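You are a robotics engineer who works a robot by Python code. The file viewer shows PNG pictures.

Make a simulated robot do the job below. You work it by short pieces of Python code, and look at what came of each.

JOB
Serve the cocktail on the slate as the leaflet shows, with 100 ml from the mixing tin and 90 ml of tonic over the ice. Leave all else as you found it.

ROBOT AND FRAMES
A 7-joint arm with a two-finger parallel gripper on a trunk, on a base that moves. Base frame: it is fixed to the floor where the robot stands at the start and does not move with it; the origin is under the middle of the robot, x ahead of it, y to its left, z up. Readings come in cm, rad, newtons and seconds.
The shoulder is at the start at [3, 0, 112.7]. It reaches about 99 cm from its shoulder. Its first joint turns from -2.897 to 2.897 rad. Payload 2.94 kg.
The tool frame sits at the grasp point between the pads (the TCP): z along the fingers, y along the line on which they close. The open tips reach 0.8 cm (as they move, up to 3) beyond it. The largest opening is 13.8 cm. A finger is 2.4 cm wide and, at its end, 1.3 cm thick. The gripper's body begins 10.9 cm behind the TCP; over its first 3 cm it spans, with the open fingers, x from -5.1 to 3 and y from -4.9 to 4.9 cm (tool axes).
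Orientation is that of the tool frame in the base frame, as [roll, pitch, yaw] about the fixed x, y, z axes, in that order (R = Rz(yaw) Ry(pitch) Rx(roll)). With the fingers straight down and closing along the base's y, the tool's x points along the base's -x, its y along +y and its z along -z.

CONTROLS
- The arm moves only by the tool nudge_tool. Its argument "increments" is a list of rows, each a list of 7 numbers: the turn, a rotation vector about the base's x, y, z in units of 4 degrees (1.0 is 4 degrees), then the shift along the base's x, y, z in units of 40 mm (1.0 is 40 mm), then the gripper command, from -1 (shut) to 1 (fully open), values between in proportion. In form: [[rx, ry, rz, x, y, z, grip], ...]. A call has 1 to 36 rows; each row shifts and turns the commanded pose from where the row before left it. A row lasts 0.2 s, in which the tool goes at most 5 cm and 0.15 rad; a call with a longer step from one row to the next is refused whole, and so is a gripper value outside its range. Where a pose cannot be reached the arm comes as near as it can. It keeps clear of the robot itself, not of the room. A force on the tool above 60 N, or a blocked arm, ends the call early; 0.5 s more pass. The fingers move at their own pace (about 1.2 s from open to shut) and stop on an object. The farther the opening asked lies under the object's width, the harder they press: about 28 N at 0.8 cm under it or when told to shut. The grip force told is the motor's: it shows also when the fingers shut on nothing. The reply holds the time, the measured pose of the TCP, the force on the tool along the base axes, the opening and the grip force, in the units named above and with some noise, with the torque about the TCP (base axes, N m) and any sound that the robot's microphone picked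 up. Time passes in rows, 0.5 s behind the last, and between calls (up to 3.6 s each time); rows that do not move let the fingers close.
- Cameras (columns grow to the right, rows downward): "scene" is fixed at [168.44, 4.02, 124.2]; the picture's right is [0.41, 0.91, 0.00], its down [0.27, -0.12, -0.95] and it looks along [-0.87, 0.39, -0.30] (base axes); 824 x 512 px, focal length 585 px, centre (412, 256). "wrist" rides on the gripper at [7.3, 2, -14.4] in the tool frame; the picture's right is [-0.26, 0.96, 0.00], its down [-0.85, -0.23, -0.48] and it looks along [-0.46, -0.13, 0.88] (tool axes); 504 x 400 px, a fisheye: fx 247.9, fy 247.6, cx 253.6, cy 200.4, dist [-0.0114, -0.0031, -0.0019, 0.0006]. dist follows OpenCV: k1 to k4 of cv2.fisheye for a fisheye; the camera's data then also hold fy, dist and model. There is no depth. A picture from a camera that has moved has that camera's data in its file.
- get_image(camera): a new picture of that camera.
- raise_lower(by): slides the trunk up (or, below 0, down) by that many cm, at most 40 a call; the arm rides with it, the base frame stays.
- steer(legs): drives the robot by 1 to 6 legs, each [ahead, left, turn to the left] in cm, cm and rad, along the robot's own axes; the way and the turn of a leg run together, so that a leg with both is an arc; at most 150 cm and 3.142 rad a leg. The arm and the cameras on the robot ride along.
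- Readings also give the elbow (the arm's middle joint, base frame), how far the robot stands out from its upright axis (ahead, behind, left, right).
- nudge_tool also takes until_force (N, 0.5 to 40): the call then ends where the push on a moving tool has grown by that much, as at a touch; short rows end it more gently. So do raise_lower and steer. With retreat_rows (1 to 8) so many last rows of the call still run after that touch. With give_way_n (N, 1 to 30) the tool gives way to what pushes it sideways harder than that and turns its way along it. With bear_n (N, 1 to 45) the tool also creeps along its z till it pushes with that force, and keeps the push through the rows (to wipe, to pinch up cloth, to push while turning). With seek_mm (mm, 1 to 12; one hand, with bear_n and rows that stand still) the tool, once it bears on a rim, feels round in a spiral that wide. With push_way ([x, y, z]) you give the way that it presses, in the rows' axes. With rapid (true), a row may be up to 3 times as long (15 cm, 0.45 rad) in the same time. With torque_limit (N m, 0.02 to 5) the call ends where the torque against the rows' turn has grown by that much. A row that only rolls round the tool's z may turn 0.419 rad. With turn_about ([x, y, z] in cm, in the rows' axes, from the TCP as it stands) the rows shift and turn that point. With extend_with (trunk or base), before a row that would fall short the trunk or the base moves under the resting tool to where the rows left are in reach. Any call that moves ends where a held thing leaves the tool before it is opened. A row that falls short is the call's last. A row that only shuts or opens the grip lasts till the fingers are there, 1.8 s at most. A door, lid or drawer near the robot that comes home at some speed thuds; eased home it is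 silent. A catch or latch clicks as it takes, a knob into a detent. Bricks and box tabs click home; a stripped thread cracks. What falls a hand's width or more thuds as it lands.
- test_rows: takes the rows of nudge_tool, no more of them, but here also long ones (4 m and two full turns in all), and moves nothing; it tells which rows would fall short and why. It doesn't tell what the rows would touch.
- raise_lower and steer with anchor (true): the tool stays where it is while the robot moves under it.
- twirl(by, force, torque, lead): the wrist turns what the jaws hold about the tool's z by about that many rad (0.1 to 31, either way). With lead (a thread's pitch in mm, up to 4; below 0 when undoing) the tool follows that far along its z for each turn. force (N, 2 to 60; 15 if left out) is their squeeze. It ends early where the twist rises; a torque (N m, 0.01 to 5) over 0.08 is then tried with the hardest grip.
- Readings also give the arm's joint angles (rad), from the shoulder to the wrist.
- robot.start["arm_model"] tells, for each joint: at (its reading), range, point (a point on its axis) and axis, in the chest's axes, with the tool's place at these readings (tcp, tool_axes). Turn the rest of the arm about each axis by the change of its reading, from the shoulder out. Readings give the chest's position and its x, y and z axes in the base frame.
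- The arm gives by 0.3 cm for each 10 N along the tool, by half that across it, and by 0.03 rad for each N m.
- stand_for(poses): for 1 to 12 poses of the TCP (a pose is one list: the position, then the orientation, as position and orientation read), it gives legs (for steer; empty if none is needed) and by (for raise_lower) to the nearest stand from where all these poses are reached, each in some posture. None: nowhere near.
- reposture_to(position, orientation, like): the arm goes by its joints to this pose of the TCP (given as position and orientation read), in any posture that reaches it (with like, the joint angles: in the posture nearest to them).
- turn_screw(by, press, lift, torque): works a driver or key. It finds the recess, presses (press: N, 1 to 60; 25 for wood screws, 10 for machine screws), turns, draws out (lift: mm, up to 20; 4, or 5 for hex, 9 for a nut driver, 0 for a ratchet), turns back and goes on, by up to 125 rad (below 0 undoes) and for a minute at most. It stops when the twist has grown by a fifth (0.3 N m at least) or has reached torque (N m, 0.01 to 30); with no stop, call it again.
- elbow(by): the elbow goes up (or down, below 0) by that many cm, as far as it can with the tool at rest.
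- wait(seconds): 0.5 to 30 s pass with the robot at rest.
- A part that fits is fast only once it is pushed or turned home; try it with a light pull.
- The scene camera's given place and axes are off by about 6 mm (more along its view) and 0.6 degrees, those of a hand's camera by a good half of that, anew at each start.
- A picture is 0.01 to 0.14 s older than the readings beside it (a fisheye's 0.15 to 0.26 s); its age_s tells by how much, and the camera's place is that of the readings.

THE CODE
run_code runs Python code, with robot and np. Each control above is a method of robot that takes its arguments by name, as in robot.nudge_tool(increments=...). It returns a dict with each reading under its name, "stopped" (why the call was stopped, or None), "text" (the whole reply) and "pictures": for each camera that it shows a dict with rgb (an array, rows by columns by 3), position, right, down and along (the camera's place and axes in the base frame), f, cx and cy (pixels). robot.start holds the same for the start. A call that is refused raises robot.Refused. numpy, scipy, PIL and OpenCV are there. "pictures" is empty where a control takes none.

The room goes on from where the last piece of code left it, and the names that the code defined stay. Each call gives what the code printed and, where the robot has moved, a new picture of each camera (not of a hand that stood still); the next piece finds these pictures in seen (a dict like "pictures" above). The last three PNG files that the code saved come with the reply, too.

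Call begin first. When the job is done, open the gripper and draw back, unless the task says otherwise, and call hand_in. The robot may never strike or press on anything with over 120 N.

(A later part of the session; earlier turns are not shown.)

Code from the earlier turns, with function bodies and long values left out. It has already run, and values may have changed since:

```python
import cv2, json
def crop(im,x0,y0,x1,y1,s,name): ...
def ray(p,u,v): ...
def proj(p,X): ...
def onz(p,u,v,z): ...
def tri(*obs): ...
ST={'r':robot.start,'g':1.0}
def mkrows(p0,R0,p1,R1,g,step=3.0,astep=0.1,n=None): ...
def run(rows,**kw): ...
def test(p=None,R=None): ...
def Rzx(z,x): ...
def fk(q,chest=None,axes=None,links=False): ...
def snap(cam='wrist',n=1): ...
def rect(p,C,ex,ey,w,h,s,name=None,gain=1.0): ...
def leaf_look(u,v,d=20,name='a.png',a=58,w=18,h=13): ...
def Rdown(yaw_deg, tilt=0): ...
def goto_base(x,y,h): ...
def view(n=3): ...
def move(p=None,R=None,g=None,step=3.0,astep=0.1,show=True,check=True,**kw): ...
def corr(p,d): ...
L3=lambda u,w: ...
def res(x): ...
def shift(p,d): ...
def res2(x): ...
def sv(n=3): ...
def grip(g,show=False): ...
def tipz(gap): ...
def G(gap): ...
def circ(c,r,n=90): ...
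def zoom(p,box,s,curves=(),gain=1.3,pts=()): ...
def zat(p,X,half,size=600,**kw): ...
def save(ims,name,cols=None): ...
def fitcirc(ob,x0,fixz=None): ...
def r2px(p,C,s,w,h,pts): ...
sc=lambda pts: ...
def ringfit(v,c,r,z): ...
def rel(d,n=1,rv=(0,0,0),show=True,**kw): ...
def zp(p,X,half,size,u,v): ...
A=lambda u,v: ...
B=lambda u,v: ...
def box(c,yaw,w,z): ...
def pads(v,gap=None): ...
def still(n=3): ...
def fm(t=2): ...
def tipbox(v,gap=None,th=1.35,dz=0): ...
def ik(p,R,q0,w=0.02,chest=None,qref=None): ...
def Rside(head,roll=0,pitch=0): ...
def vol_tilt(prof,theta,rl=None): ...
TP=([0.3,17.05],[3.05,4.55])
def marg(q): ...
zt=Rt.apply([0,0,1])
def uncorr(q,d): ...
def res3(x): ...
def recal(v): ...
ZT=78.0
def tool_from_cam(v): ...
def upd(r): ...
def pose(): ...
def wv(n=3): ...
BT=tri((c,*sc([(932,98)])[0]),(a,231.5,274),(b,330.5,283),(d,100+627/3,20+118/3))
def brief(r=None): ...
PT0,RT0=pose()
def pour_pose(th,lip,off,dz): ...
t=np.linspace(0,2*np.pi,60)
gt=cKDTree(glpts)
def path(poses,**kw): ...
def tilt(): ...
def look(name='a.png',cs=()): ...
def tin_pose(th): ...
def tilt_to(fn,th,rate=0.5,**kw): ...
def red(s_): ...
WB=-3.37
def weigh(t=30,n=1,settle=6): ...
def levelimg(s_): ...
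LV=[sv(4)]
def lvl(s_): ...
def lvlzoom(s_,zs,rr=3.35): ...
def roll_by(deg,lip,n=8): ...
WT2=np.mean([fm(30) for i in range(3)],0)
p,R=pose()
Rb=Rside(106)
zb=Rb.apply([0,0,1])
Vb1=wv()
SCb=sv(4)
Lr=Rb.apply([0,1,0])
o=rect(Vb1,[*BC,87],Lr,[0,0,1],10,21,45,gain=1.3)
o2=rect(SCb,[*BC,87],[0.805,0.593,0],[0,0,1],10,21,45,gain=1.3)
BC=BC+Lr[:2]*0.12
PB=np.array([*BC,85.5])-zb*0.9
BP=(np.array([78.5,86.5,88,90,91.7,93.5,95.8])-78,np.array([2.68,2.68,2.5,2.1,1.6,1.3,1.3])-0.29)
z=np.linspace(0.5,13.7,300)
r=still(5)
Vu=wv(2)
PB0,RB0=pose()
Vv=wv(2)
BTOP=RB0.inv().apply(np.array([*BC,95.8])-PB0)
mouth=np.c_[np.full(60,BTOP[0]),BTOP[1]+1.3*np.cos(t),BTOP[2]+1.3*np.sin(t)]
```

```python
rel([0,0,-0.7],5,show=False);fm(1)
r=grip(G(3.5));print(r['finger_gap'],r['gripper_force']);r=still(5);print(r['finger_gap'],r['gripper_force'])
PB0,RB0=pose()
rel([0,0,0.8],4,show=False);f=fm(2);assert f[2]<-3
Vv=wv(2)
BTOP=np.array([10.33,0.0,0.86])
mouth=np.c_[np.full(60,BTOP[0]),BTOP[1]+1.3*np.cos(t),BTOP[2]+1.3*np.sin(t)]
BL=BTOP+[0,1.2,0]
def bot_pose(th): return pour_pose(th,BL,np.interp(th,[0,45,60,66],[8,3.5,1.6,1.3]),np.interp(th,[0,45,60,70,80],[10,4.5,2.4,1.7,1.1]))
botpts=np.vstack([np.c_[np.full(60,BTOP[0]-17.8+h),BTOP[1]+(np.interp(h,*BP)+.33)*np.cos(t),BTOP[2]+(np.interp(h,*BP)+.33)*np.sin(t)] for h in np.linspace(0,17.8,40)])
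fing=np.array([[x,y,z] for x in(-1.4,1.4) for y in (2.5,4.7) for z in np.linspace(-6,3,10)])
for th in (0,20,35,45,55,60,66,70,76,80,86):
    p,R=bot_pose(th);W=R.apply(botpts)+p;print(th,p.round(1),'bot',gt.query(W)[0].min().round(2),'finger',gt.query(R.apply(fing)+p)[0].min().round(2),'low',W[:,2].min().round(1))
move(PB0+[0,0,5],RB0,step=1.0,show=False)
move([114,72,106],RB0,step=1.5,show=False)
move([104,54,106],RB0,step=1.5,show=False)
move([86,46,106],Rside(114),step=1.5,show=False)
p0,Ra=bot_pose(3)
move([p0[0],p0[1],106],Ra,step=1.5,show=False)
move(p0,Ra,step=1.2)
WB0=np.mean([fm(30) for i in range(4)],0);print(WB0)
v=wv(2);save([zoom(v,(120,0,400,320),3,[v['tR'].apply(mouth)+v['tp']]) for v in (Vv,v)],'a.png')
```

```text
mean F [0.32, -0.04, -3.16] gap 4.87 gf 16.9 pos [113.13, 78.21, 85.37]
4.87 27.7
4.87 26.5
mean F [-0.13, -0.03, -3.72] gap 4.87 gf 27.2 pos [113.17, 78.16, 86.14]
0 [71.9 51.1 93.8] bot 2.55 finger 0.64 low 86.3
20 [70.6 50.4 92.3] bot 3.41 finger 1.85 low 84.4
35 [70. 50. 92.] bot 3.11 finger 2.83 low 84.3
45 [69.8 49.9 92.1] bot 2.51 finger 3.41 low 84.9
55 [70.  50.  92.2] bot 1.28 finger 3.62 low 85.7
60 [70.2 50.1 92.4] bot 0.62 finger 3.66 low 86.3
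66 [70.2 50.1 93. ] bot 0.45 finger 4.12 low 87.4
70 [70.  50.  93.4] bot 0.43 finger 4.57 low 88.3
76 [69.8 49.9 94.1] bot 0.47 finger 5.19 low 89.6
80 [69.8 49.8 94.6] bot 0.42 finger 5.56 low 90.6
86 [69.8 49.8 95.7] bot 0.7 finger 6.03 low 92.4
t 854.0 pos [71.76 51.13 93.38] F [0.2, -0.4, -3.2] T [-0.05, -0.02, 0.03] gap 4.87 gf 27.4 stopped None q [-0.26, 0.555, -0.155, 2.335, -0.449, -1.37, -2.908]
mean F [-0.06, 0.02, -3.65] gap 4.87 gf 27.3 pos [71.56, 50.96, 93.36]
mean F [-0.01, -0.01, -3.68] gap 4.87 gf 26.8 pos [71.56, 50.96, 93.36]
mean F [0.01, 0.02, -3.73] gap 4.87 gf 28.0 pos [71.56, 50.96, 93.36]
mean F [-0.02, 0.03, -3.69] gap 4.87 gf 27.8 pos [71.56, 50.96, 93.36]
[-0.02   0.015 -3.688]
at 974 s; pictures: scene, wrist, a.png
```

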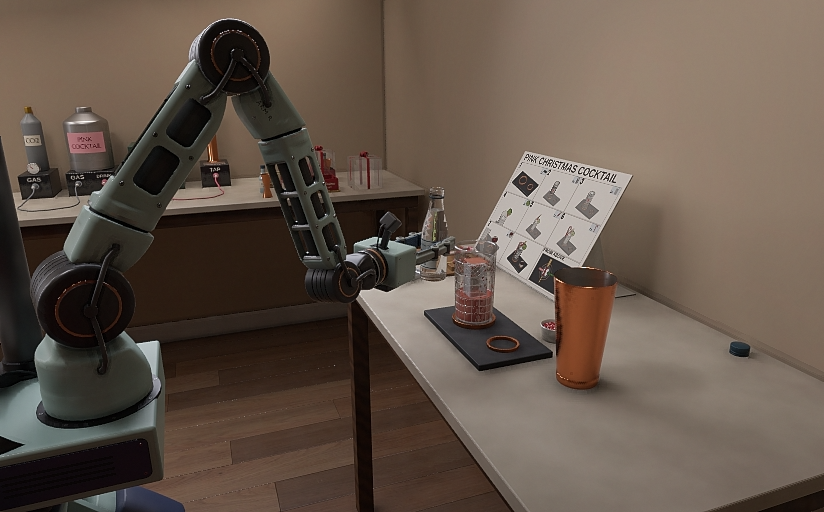

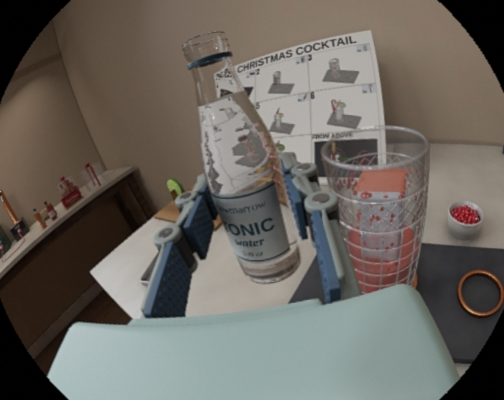

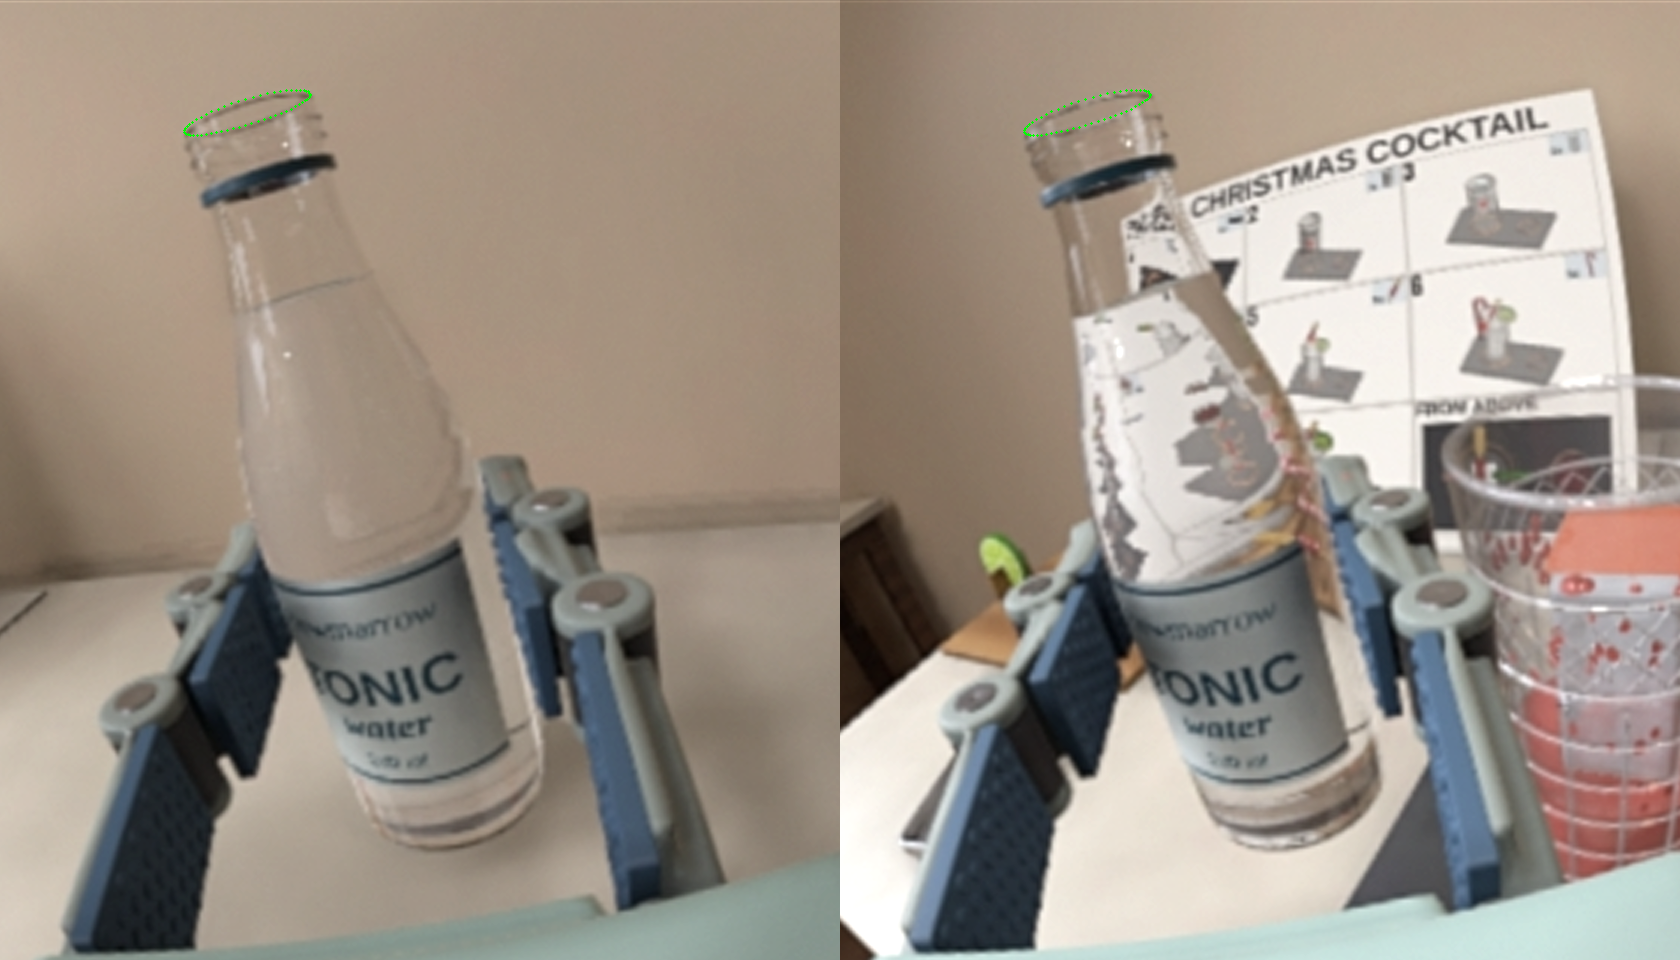

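```python
def bot_pose(th): return pour_pose(th,BL,np.interp(th,[0,45,58,66],[8.5,3.5,1.6,1.3]),np.interp(th,[0,45,58,70,80,86],[10,4.8,3.0,2.1,1.5,1.15]))
WB=-3.688;TP_tin=TP;TP=BP;LOG=[]
tilt_to(bot_pose,45,1.5);tilt_to(bot_pose,60,0.8);imw=[]
for th in (64,68,71,73):
    tilt_to(bot_pose,th,0.3);upd(robot.wait(seconds=1));w1=snap('wrist',2);print(tilt());imw.append(zoom(w1,(170,0,404,200),3.5))
save(imw,'c.png',2)
v=wv(2);s_=sv(3);save([zoom(v,(150,0,504,300),2.7),zoom(s_,(400,185,530,340),5.2)],'a.png')
```

```text
64.0297187523719
68.08380326421157
71.05879028257547
72.6386363248022
at 1003 s; pictures: scene, wrist, c.png, a.png
```

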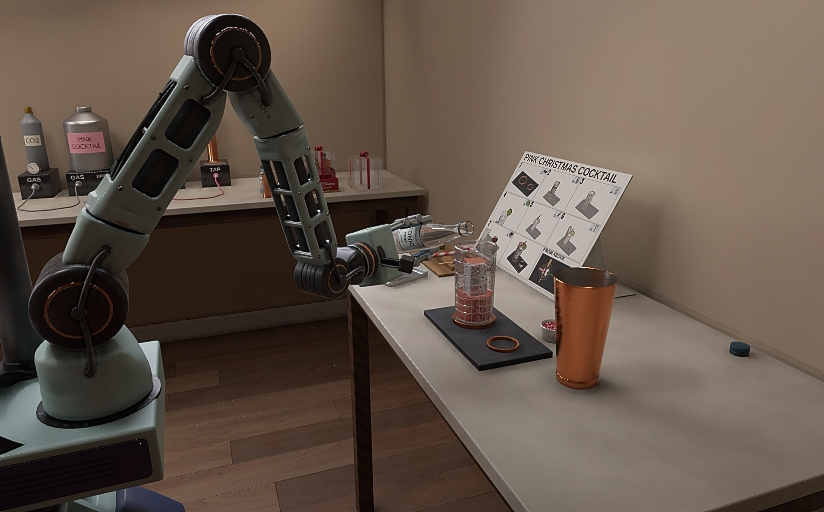

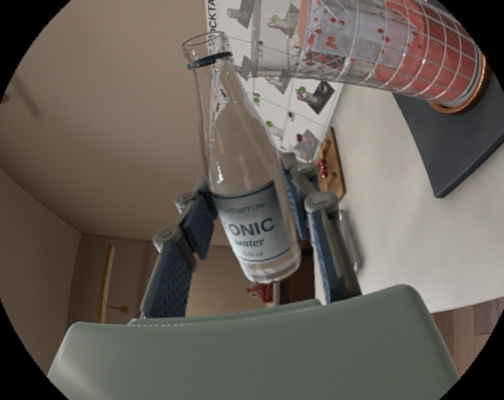

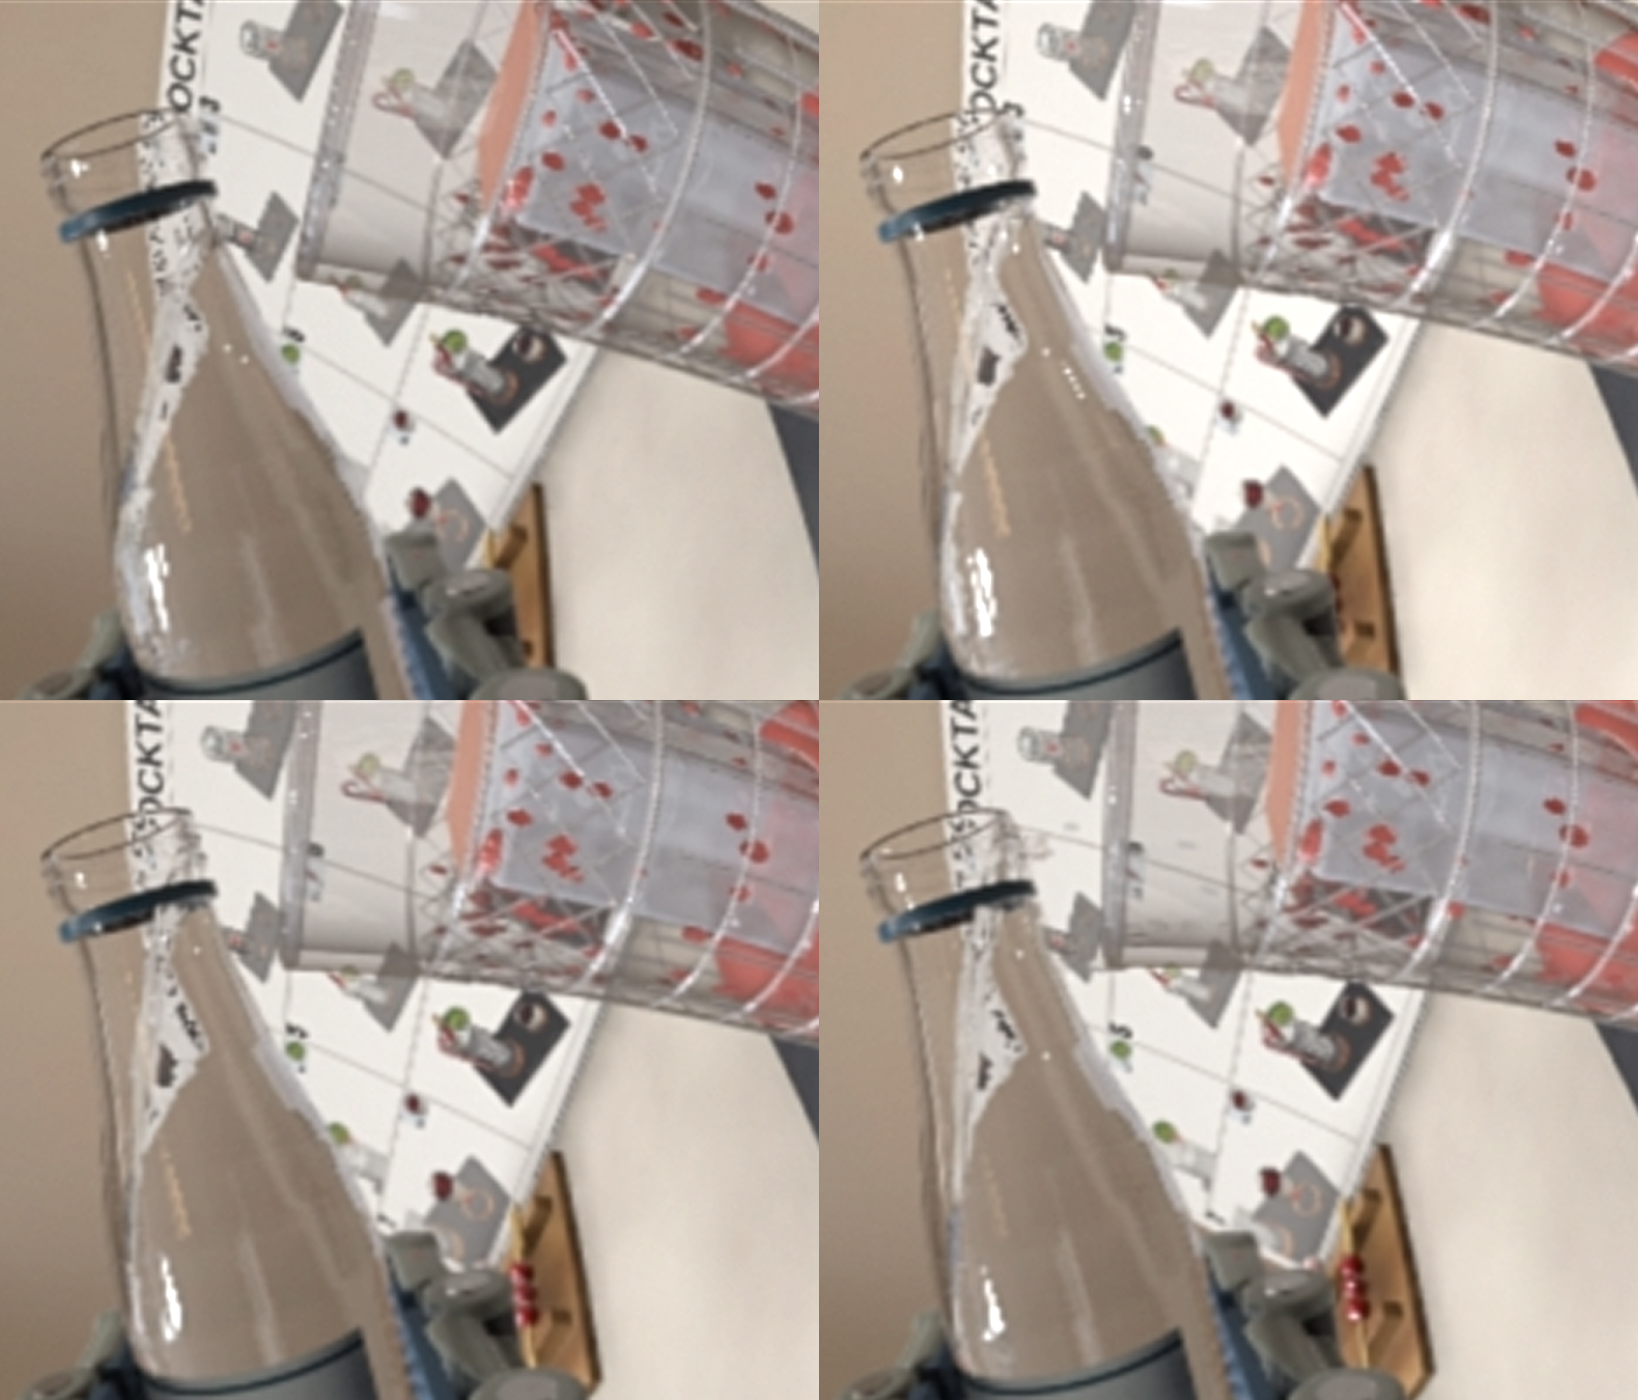

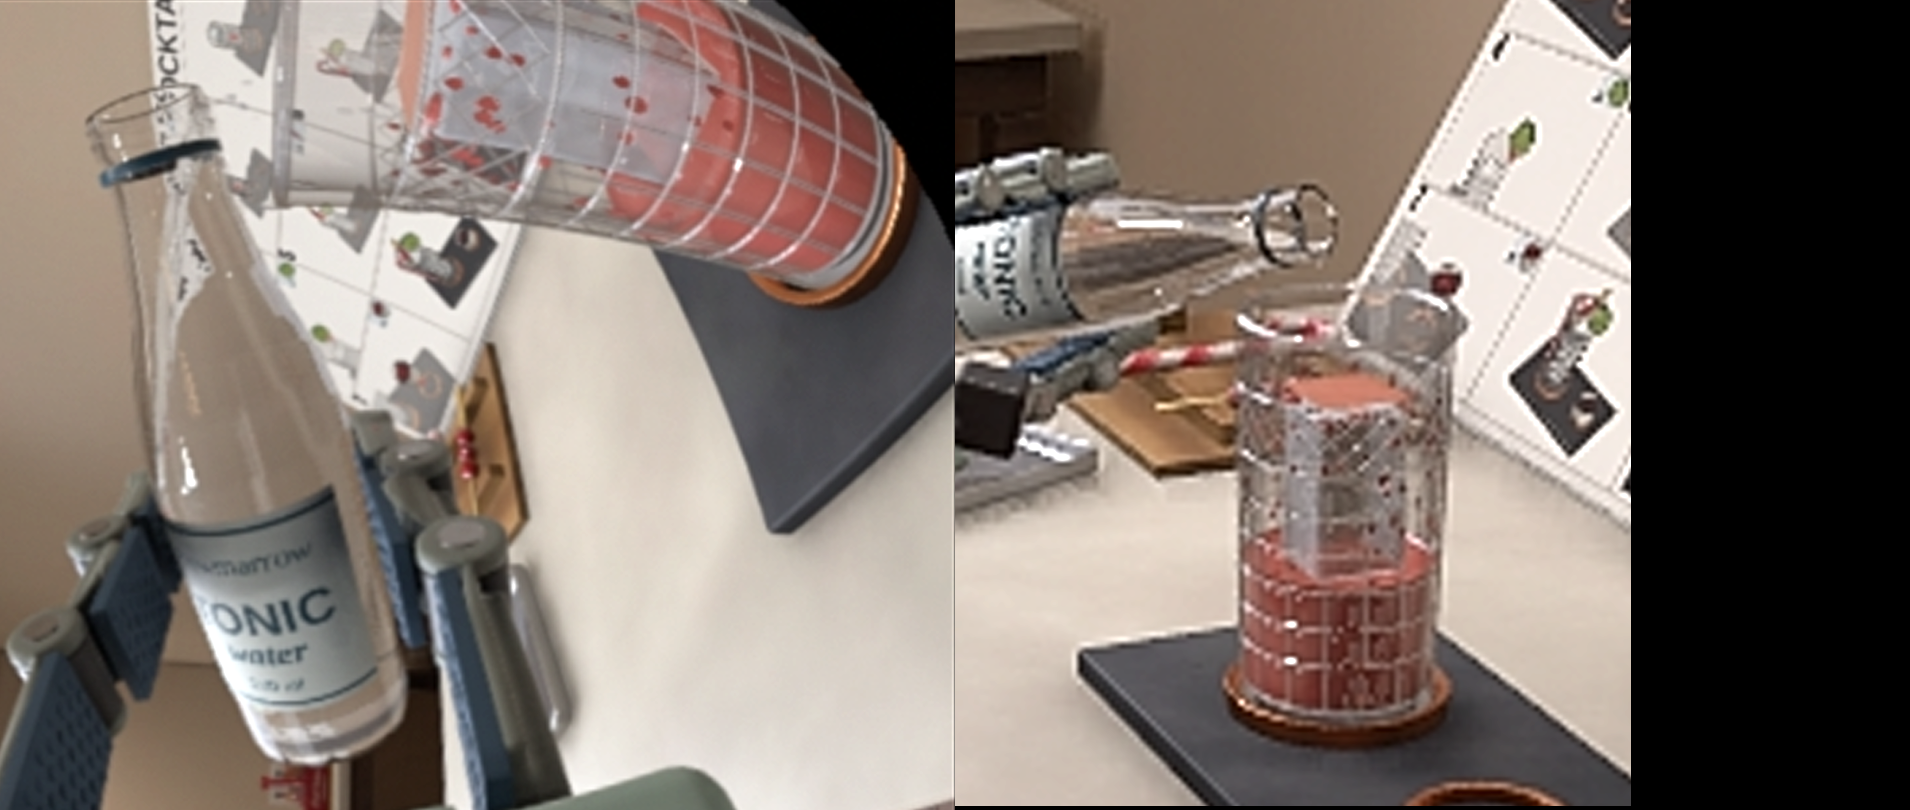

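```python
def bot_pose(th): return pour_pose(th,BL,np.interp(th,[0,45,58,66,72],[8.5,3.5,1.6,0.8,0.4]),np.interp(th,[0,45,58,70,80,86],[10,4.8,3.2,2.6,1.8,1.3]))
for th in (60,66,72,76,80,86):
    p,R=bot_pose(th);W=R.apply(botpts)+p;print(th,'bot',gt.query(W)[0].min().round(2),end='; ')
p,R=bot_pose(72.6);move(p,R,step=0.3,show=False)
tilt_to(bot_pose,80,0.7);w1=snap('wrist',1);robot.wait(seconds=1);w2=snap('wrist',1)
weigh(30,1,6);LV.append(sv(4));w3=snap('wrist',2)
save([zoom(w,(170,0,504,220),2.6) for w in (w1,w2,w3)]+[zoom(LV[-1],(400,225,540,345),4.7)],'c.png',2)
```

```text
60 bot 1.04; 66 bot 0.85; 72 bot 0.79; 76 bot 0.78; 80 bot 0.78; 86 bot 0.69; tilt 80.23 F -3.210 poured 48.7  model rest 155.4
at 1045 s; pictures: scene, wrist, c.png
```

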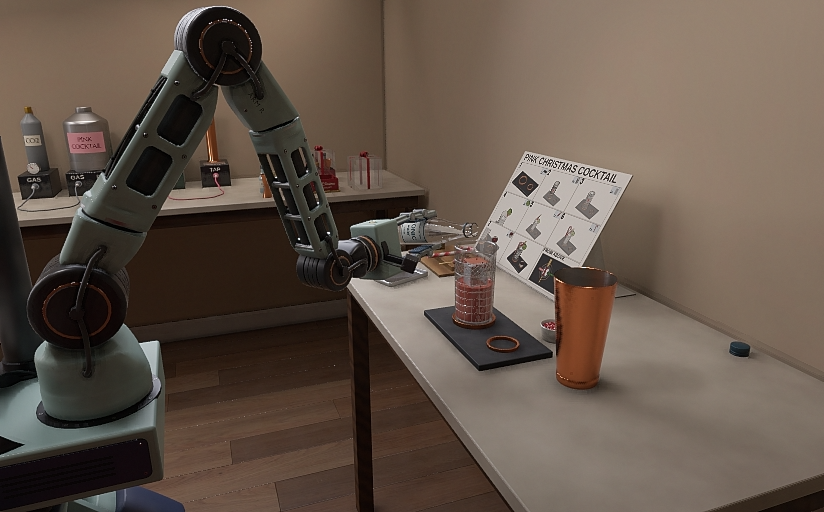

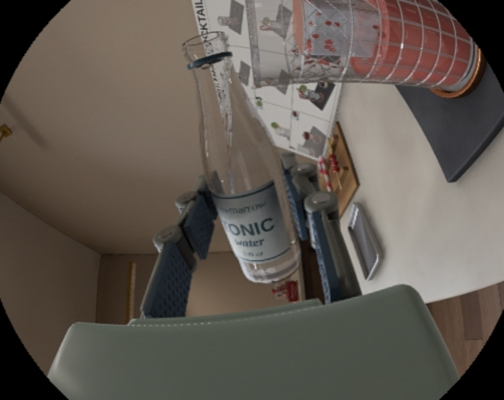

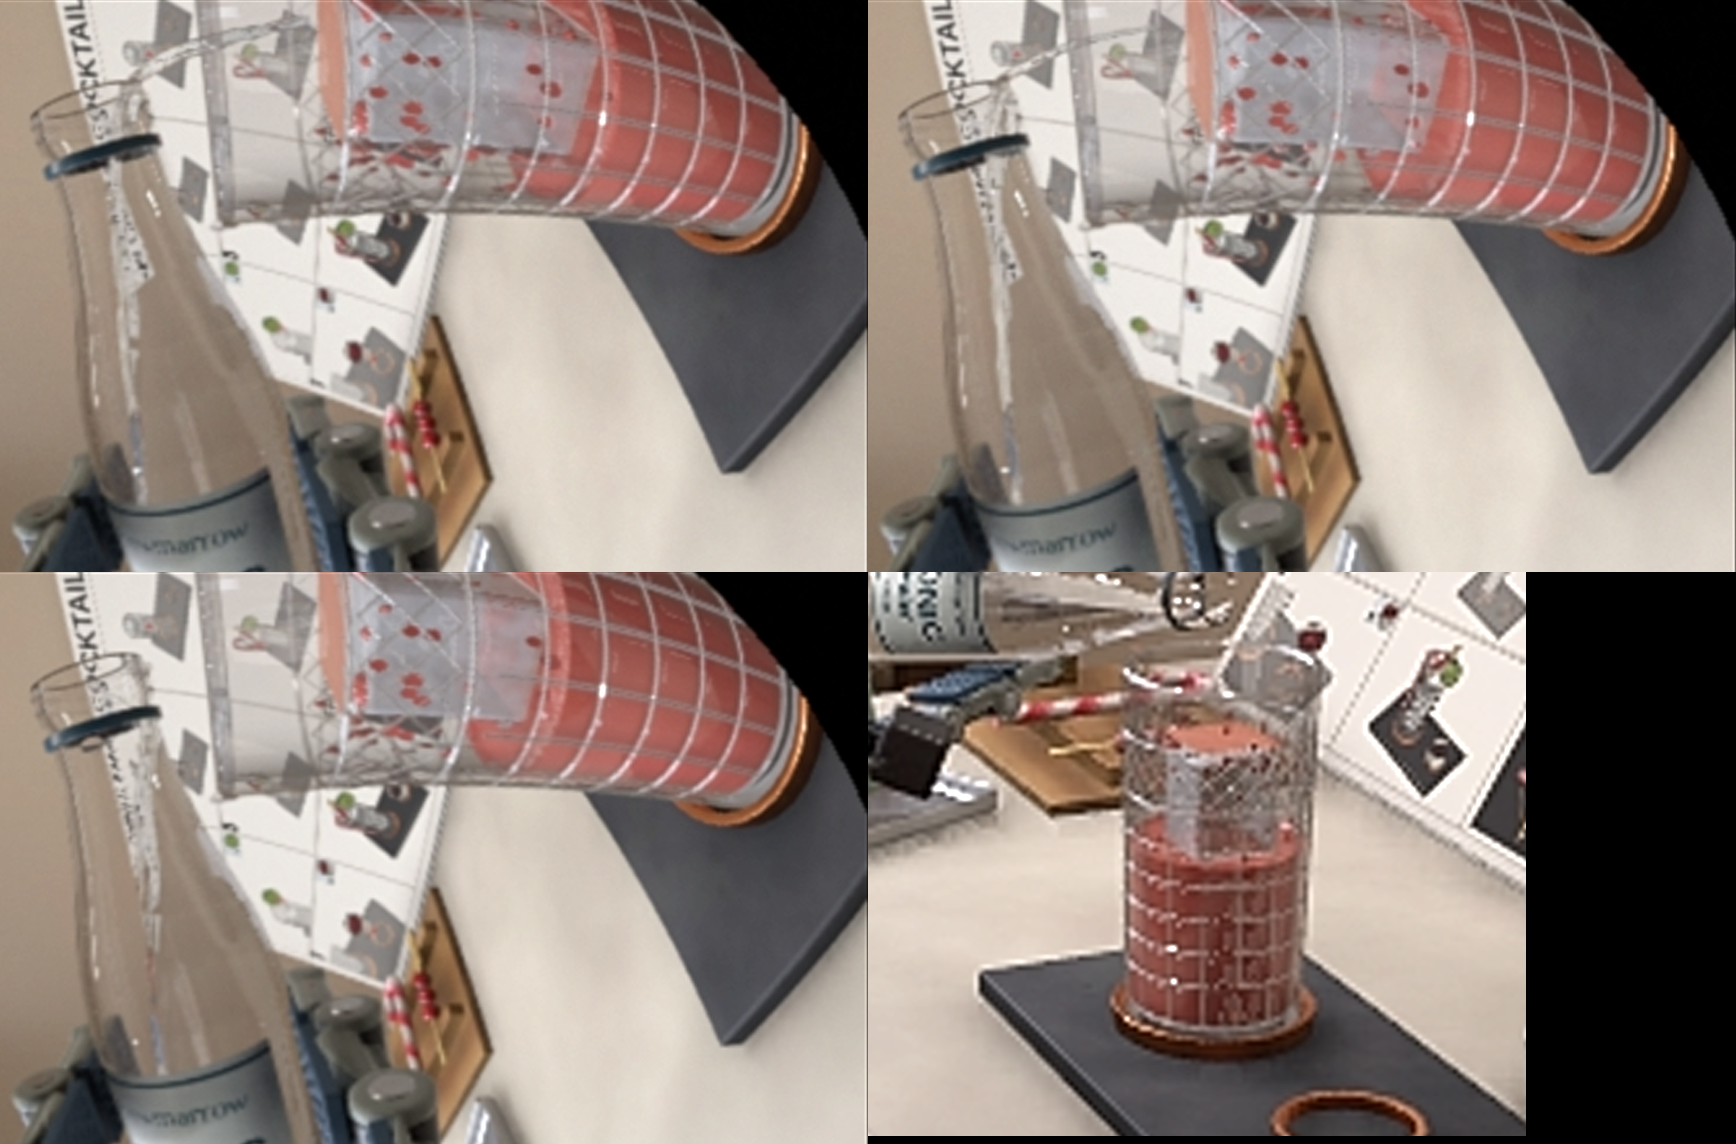

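```python
tilt_to(bot_pose,82.8,0.35)
weigh(30,2,10);LV.append(sv(4));w3=snap('wrist',2)
save([lvlzoom(s_,[85,87,89]) for s_ in LV[-3:]],'b.png')
```

```text
tilt 83.03 F -2.955 poured 74.7  model rest 125.0
at 1118 s; pictures: scene, wrist, b.png
```

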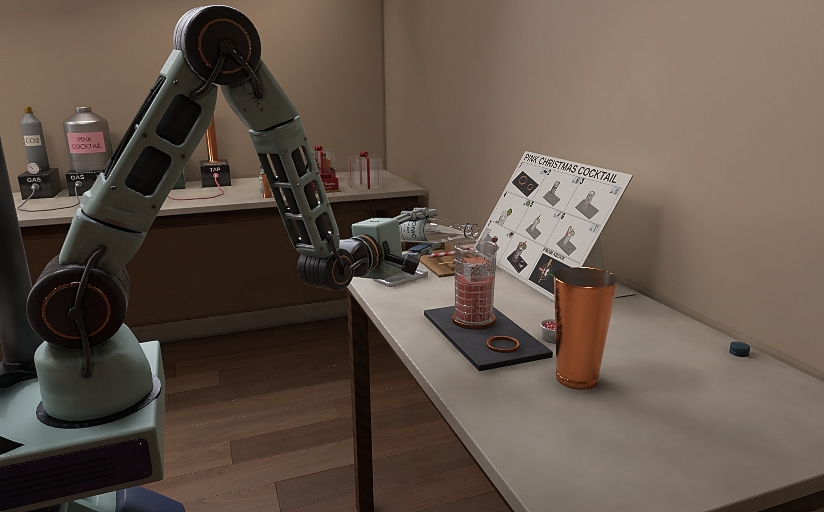

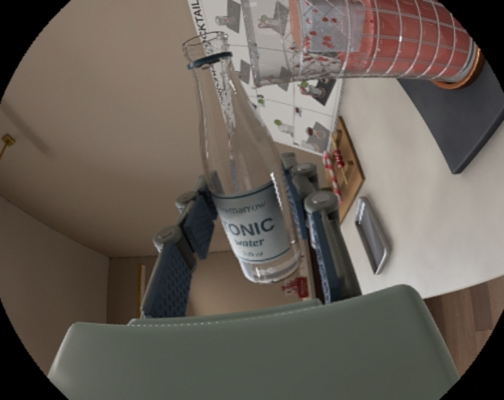

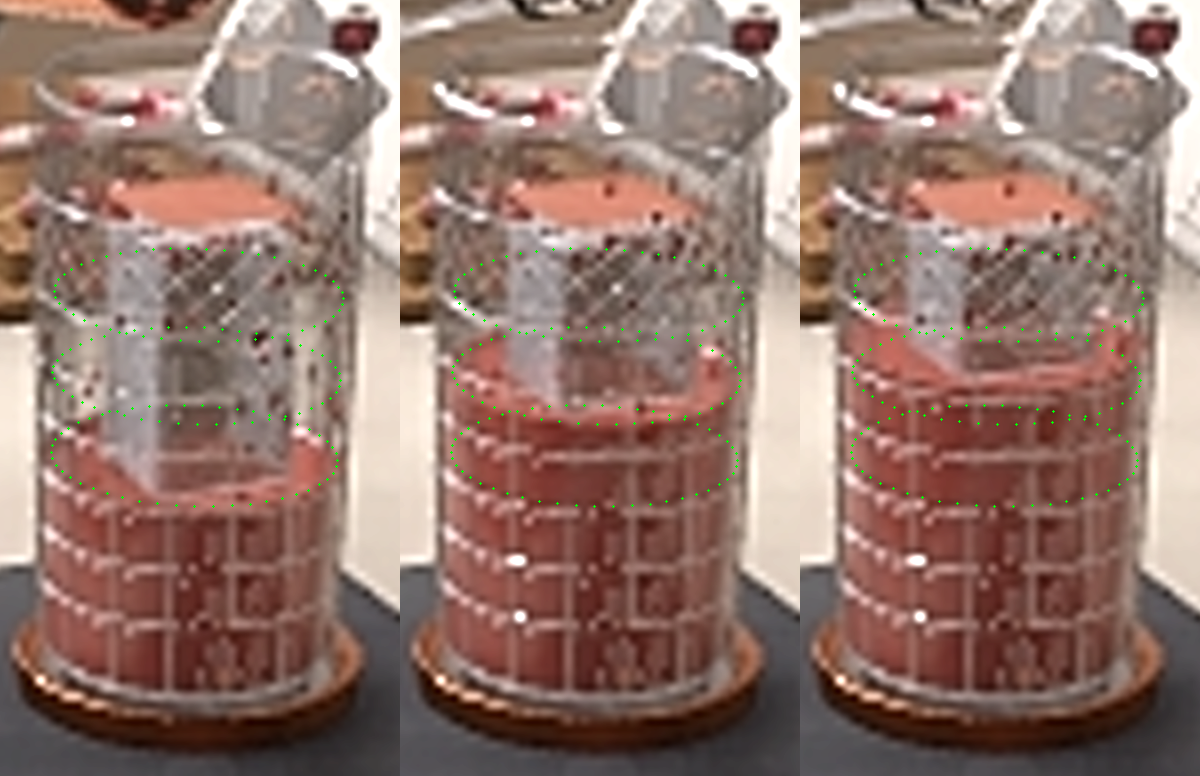

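```python
roll_by(1.15,BL,6)
weigh(30,3,10);LV.append(sv(4))
save([lvlzoom(s_,[85,88,89]) for s_ in LV[-3:]],'b.png')
```

```text
tilt 84.29100900660994
tilt 84.26 F -2.780 poured 92.6  model rest 111.1
at 1220 s; pictures: scene, wrist, b.png
```

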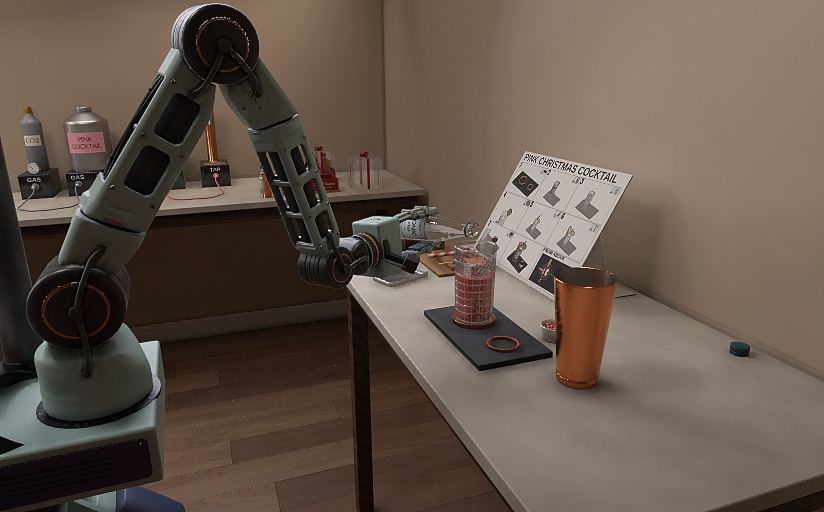

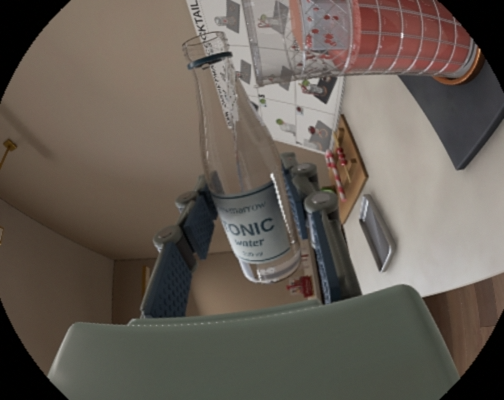

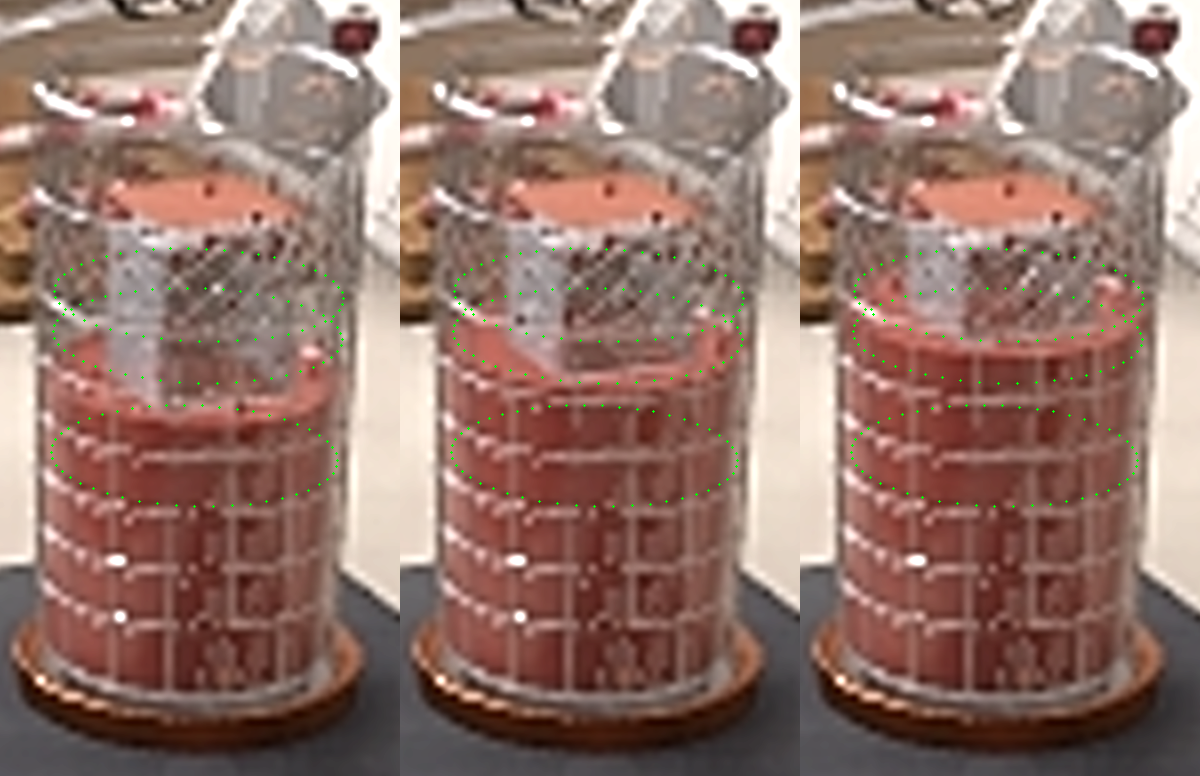

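```python
def bot_pose(th): return pour_pose(th,BL,np.interp(th,[0,45,58,66,72],[10.5,3.5,1.6,0.8,0.4]),np.interp(th,[0,45,58,70,80,86],[11,4.8,3.2,2.6,1.8,1.3]))
tilt_to(bot_pose,68,1.2);upd(robot.wait(seconds=3))
tilt_to(bot_pose,3,2.0)
WB1=np.mean([fm(30) for i in range(2)],0);print('poured',(WB1[2]-WB)/0.00981)
p,R=pose()
move([p[0],p[1],106],Rside(120,2),step=1.5,show=False)
move([86,46,106],Rside(114),step=2,show=False)
move([104,54,106],RB0,step=2,show=False)
move([114,72,106],RB0,step=2,show=False)
move(PB0+[0,0,6],RB0,step=1.5,show=False)
move(PB0+[0,0,1.2],RB0,step=1.0)
rel([0,0,-1.8],14,until_force=2.5);fm(2)
```

```text
mean F [-0.03, 0.0, -2.77] gap 4.87 gf 27.2 pos [69.38, 49.41, 94.62]
mean F [0.0, -0.02, -2.76] gap 4.87 gf 26.7 pos [69.38, 49.41, 94.62]
poured 94.08766564729873
t 1307.0 pos [113.13  78.19  86.62] F [0.4, 0.2, -3.3] T [-0.03, 0.01, 0.03] gap 4.87 gf 27.2 stopped None q [0.333, 1.36, -0.358, 0.808, -0.817, -1.061, -2.203]
t 1309.8 pos [113.18  78.38  85.45] F [-0.6, 0.4, -0.2] T [-0.02, 0.01, 0.02] gap 4.87 gf 27.0 stopped stopped in row 12: the force on the tool changed by as much as was asked; the commanded pose now lies on the row's line, as far along as the tool got q [0.339, 1.389, -0.354, 0.784, -0.808, -1.061, -2.213]
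mean F [-0.14, 0.33, -0.02] gap 4.87 gf 27.7 pos [112.85, 78.17, 85.43]
at 1312 s; pictures: scene, wrist
```

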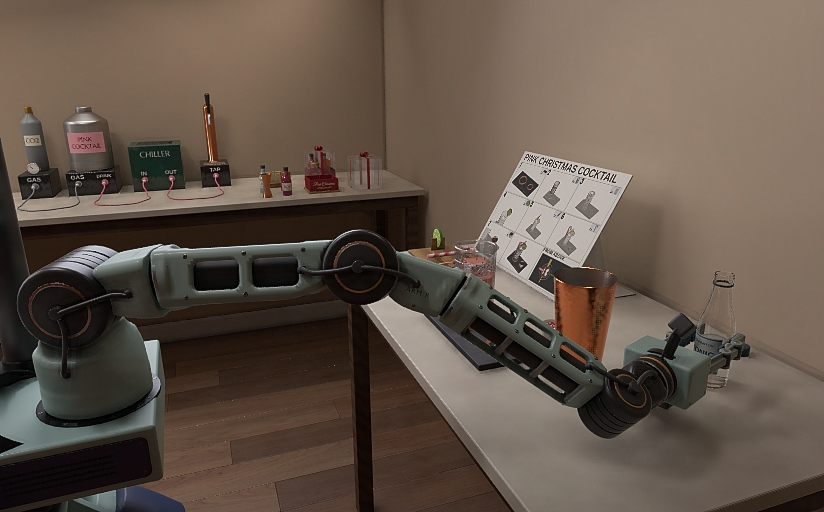

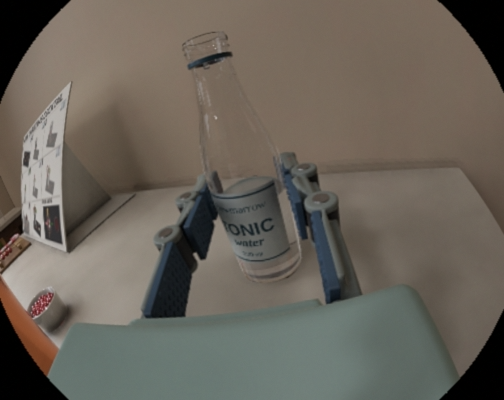

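```python
grip(G(6.0));grip(G(9))
p,R=pose();move(p-zb*9,R,step=1.2,show=False)
move([117,60,108],R,step=2.5,show=False)
move([100,50,115],Rside(100),show=False)
pt=np.array([90,40,112.]);Rt_=Rdown(-90)
q,e,el=ik(pt,Rt_,[0,0.1,0,1.6,0,1.4,0]);print(q,e)
qa=np.array(ST['r']['joint angles'])
for t_ in np.linspace(0,1,6): print(fk(qa+(q-qa)*t_)[0])
r=upd(robot.reposture_to(position=[float(x) for x in pt],orientation=[float(x) for x in Rt_.as_euler('xyz')],like=[float(x) for x in q]));brief()
upd(robot.raise_lower(by=15));brief()
move([88,38,114],Rdown(-90),g=1,show=False)
goto_base(53,8,1.53);print(ST['r']['robot x, y, heading'],ST['r']['chest position'])
```

```text
[ 0.009  0.246  0.002  1.209 -0.001  1.687 -0.048] 0.0005052833510633525
[ 99.791  49.967 114.66 ]
[107.189  54.855 114.098]
[110.393  55.509 112.697]
[107.8    53.011 110.497]
[ 99.967  47.872 109.459]
[ 90.  40. 112.]
t 1323.3 pos [ 90.    40.04 111.98] F [0.8, 0.8, -0.1] T [-0.01, -0.01, 0.01] gap 9.02 gf 0.0 stopped None q [-0.024, 0.248, -0.038, 1.21, 0.007, 1.686, -0.054]
t 1325.7 pos [ 90.    39.94 126.98] F [0.2, -0.8, 0.5] T [0.02, 0.0, 0.01] gap 9.02 gf 0.0 stopped None q [0.01, 0.248, 0.007, 1.199, -0.003, 1.695, -0.047]
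t 1330.7 pos [ 53.45  55.66 114.09] F [-0.5, -0.5, 0.9] T [0.02, -0.08, 0.01] gap 13.81 gf 0.0 stopped None q [-0.014, 0.178, 0.021, 1.66, 0.002, 1.304, -0.009]
[52.86, 8.38, 1.529] [52.77, 8.27, 112.45]
at 1331 s; pictures: scene, wrist
```

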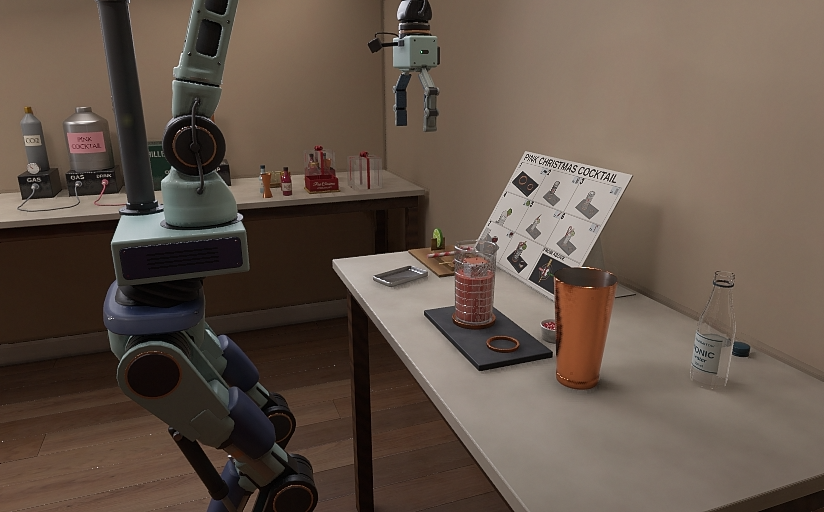

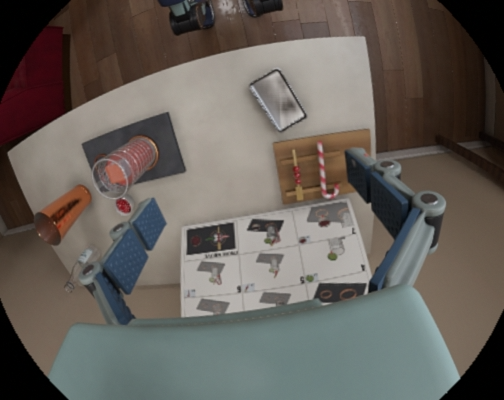

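```python
LM=np.array([34.3,73,83.5])
move([37,66,97],Rdown(-90,10),show=False);L1=wv()
move([35,67,91],Rdown(-90,35),show=False);L2=wv()
move([38,72,97],Rdown(-90,0),show=False);L3_=wv()
move([36,72,97],Rdown(-4,0),show=True);L4=wv()
SL=sv(5)
LVW=[L1,L2,L3_,L4,SL]
save([zat(L1,LM,45,600),zat(L2,LM,60,600),zat(L3_,LM,45,600),zat(L4,LM,45,600),zat(SL,LM,22,600)],'a.png',3)
```

```text
t 1341.0 pos [36.25 71.88 96.92] F [0.4, -0.1, -0.3] T [-0.01, 0.01, -0.02] gap 13.81 gf 0.1 stopped None q [-0.087, 0.888, 0.459, 1.096, -0.375, 1.236, -1.035]
at 1342 s; pictures: scene, wrist, a.png
```

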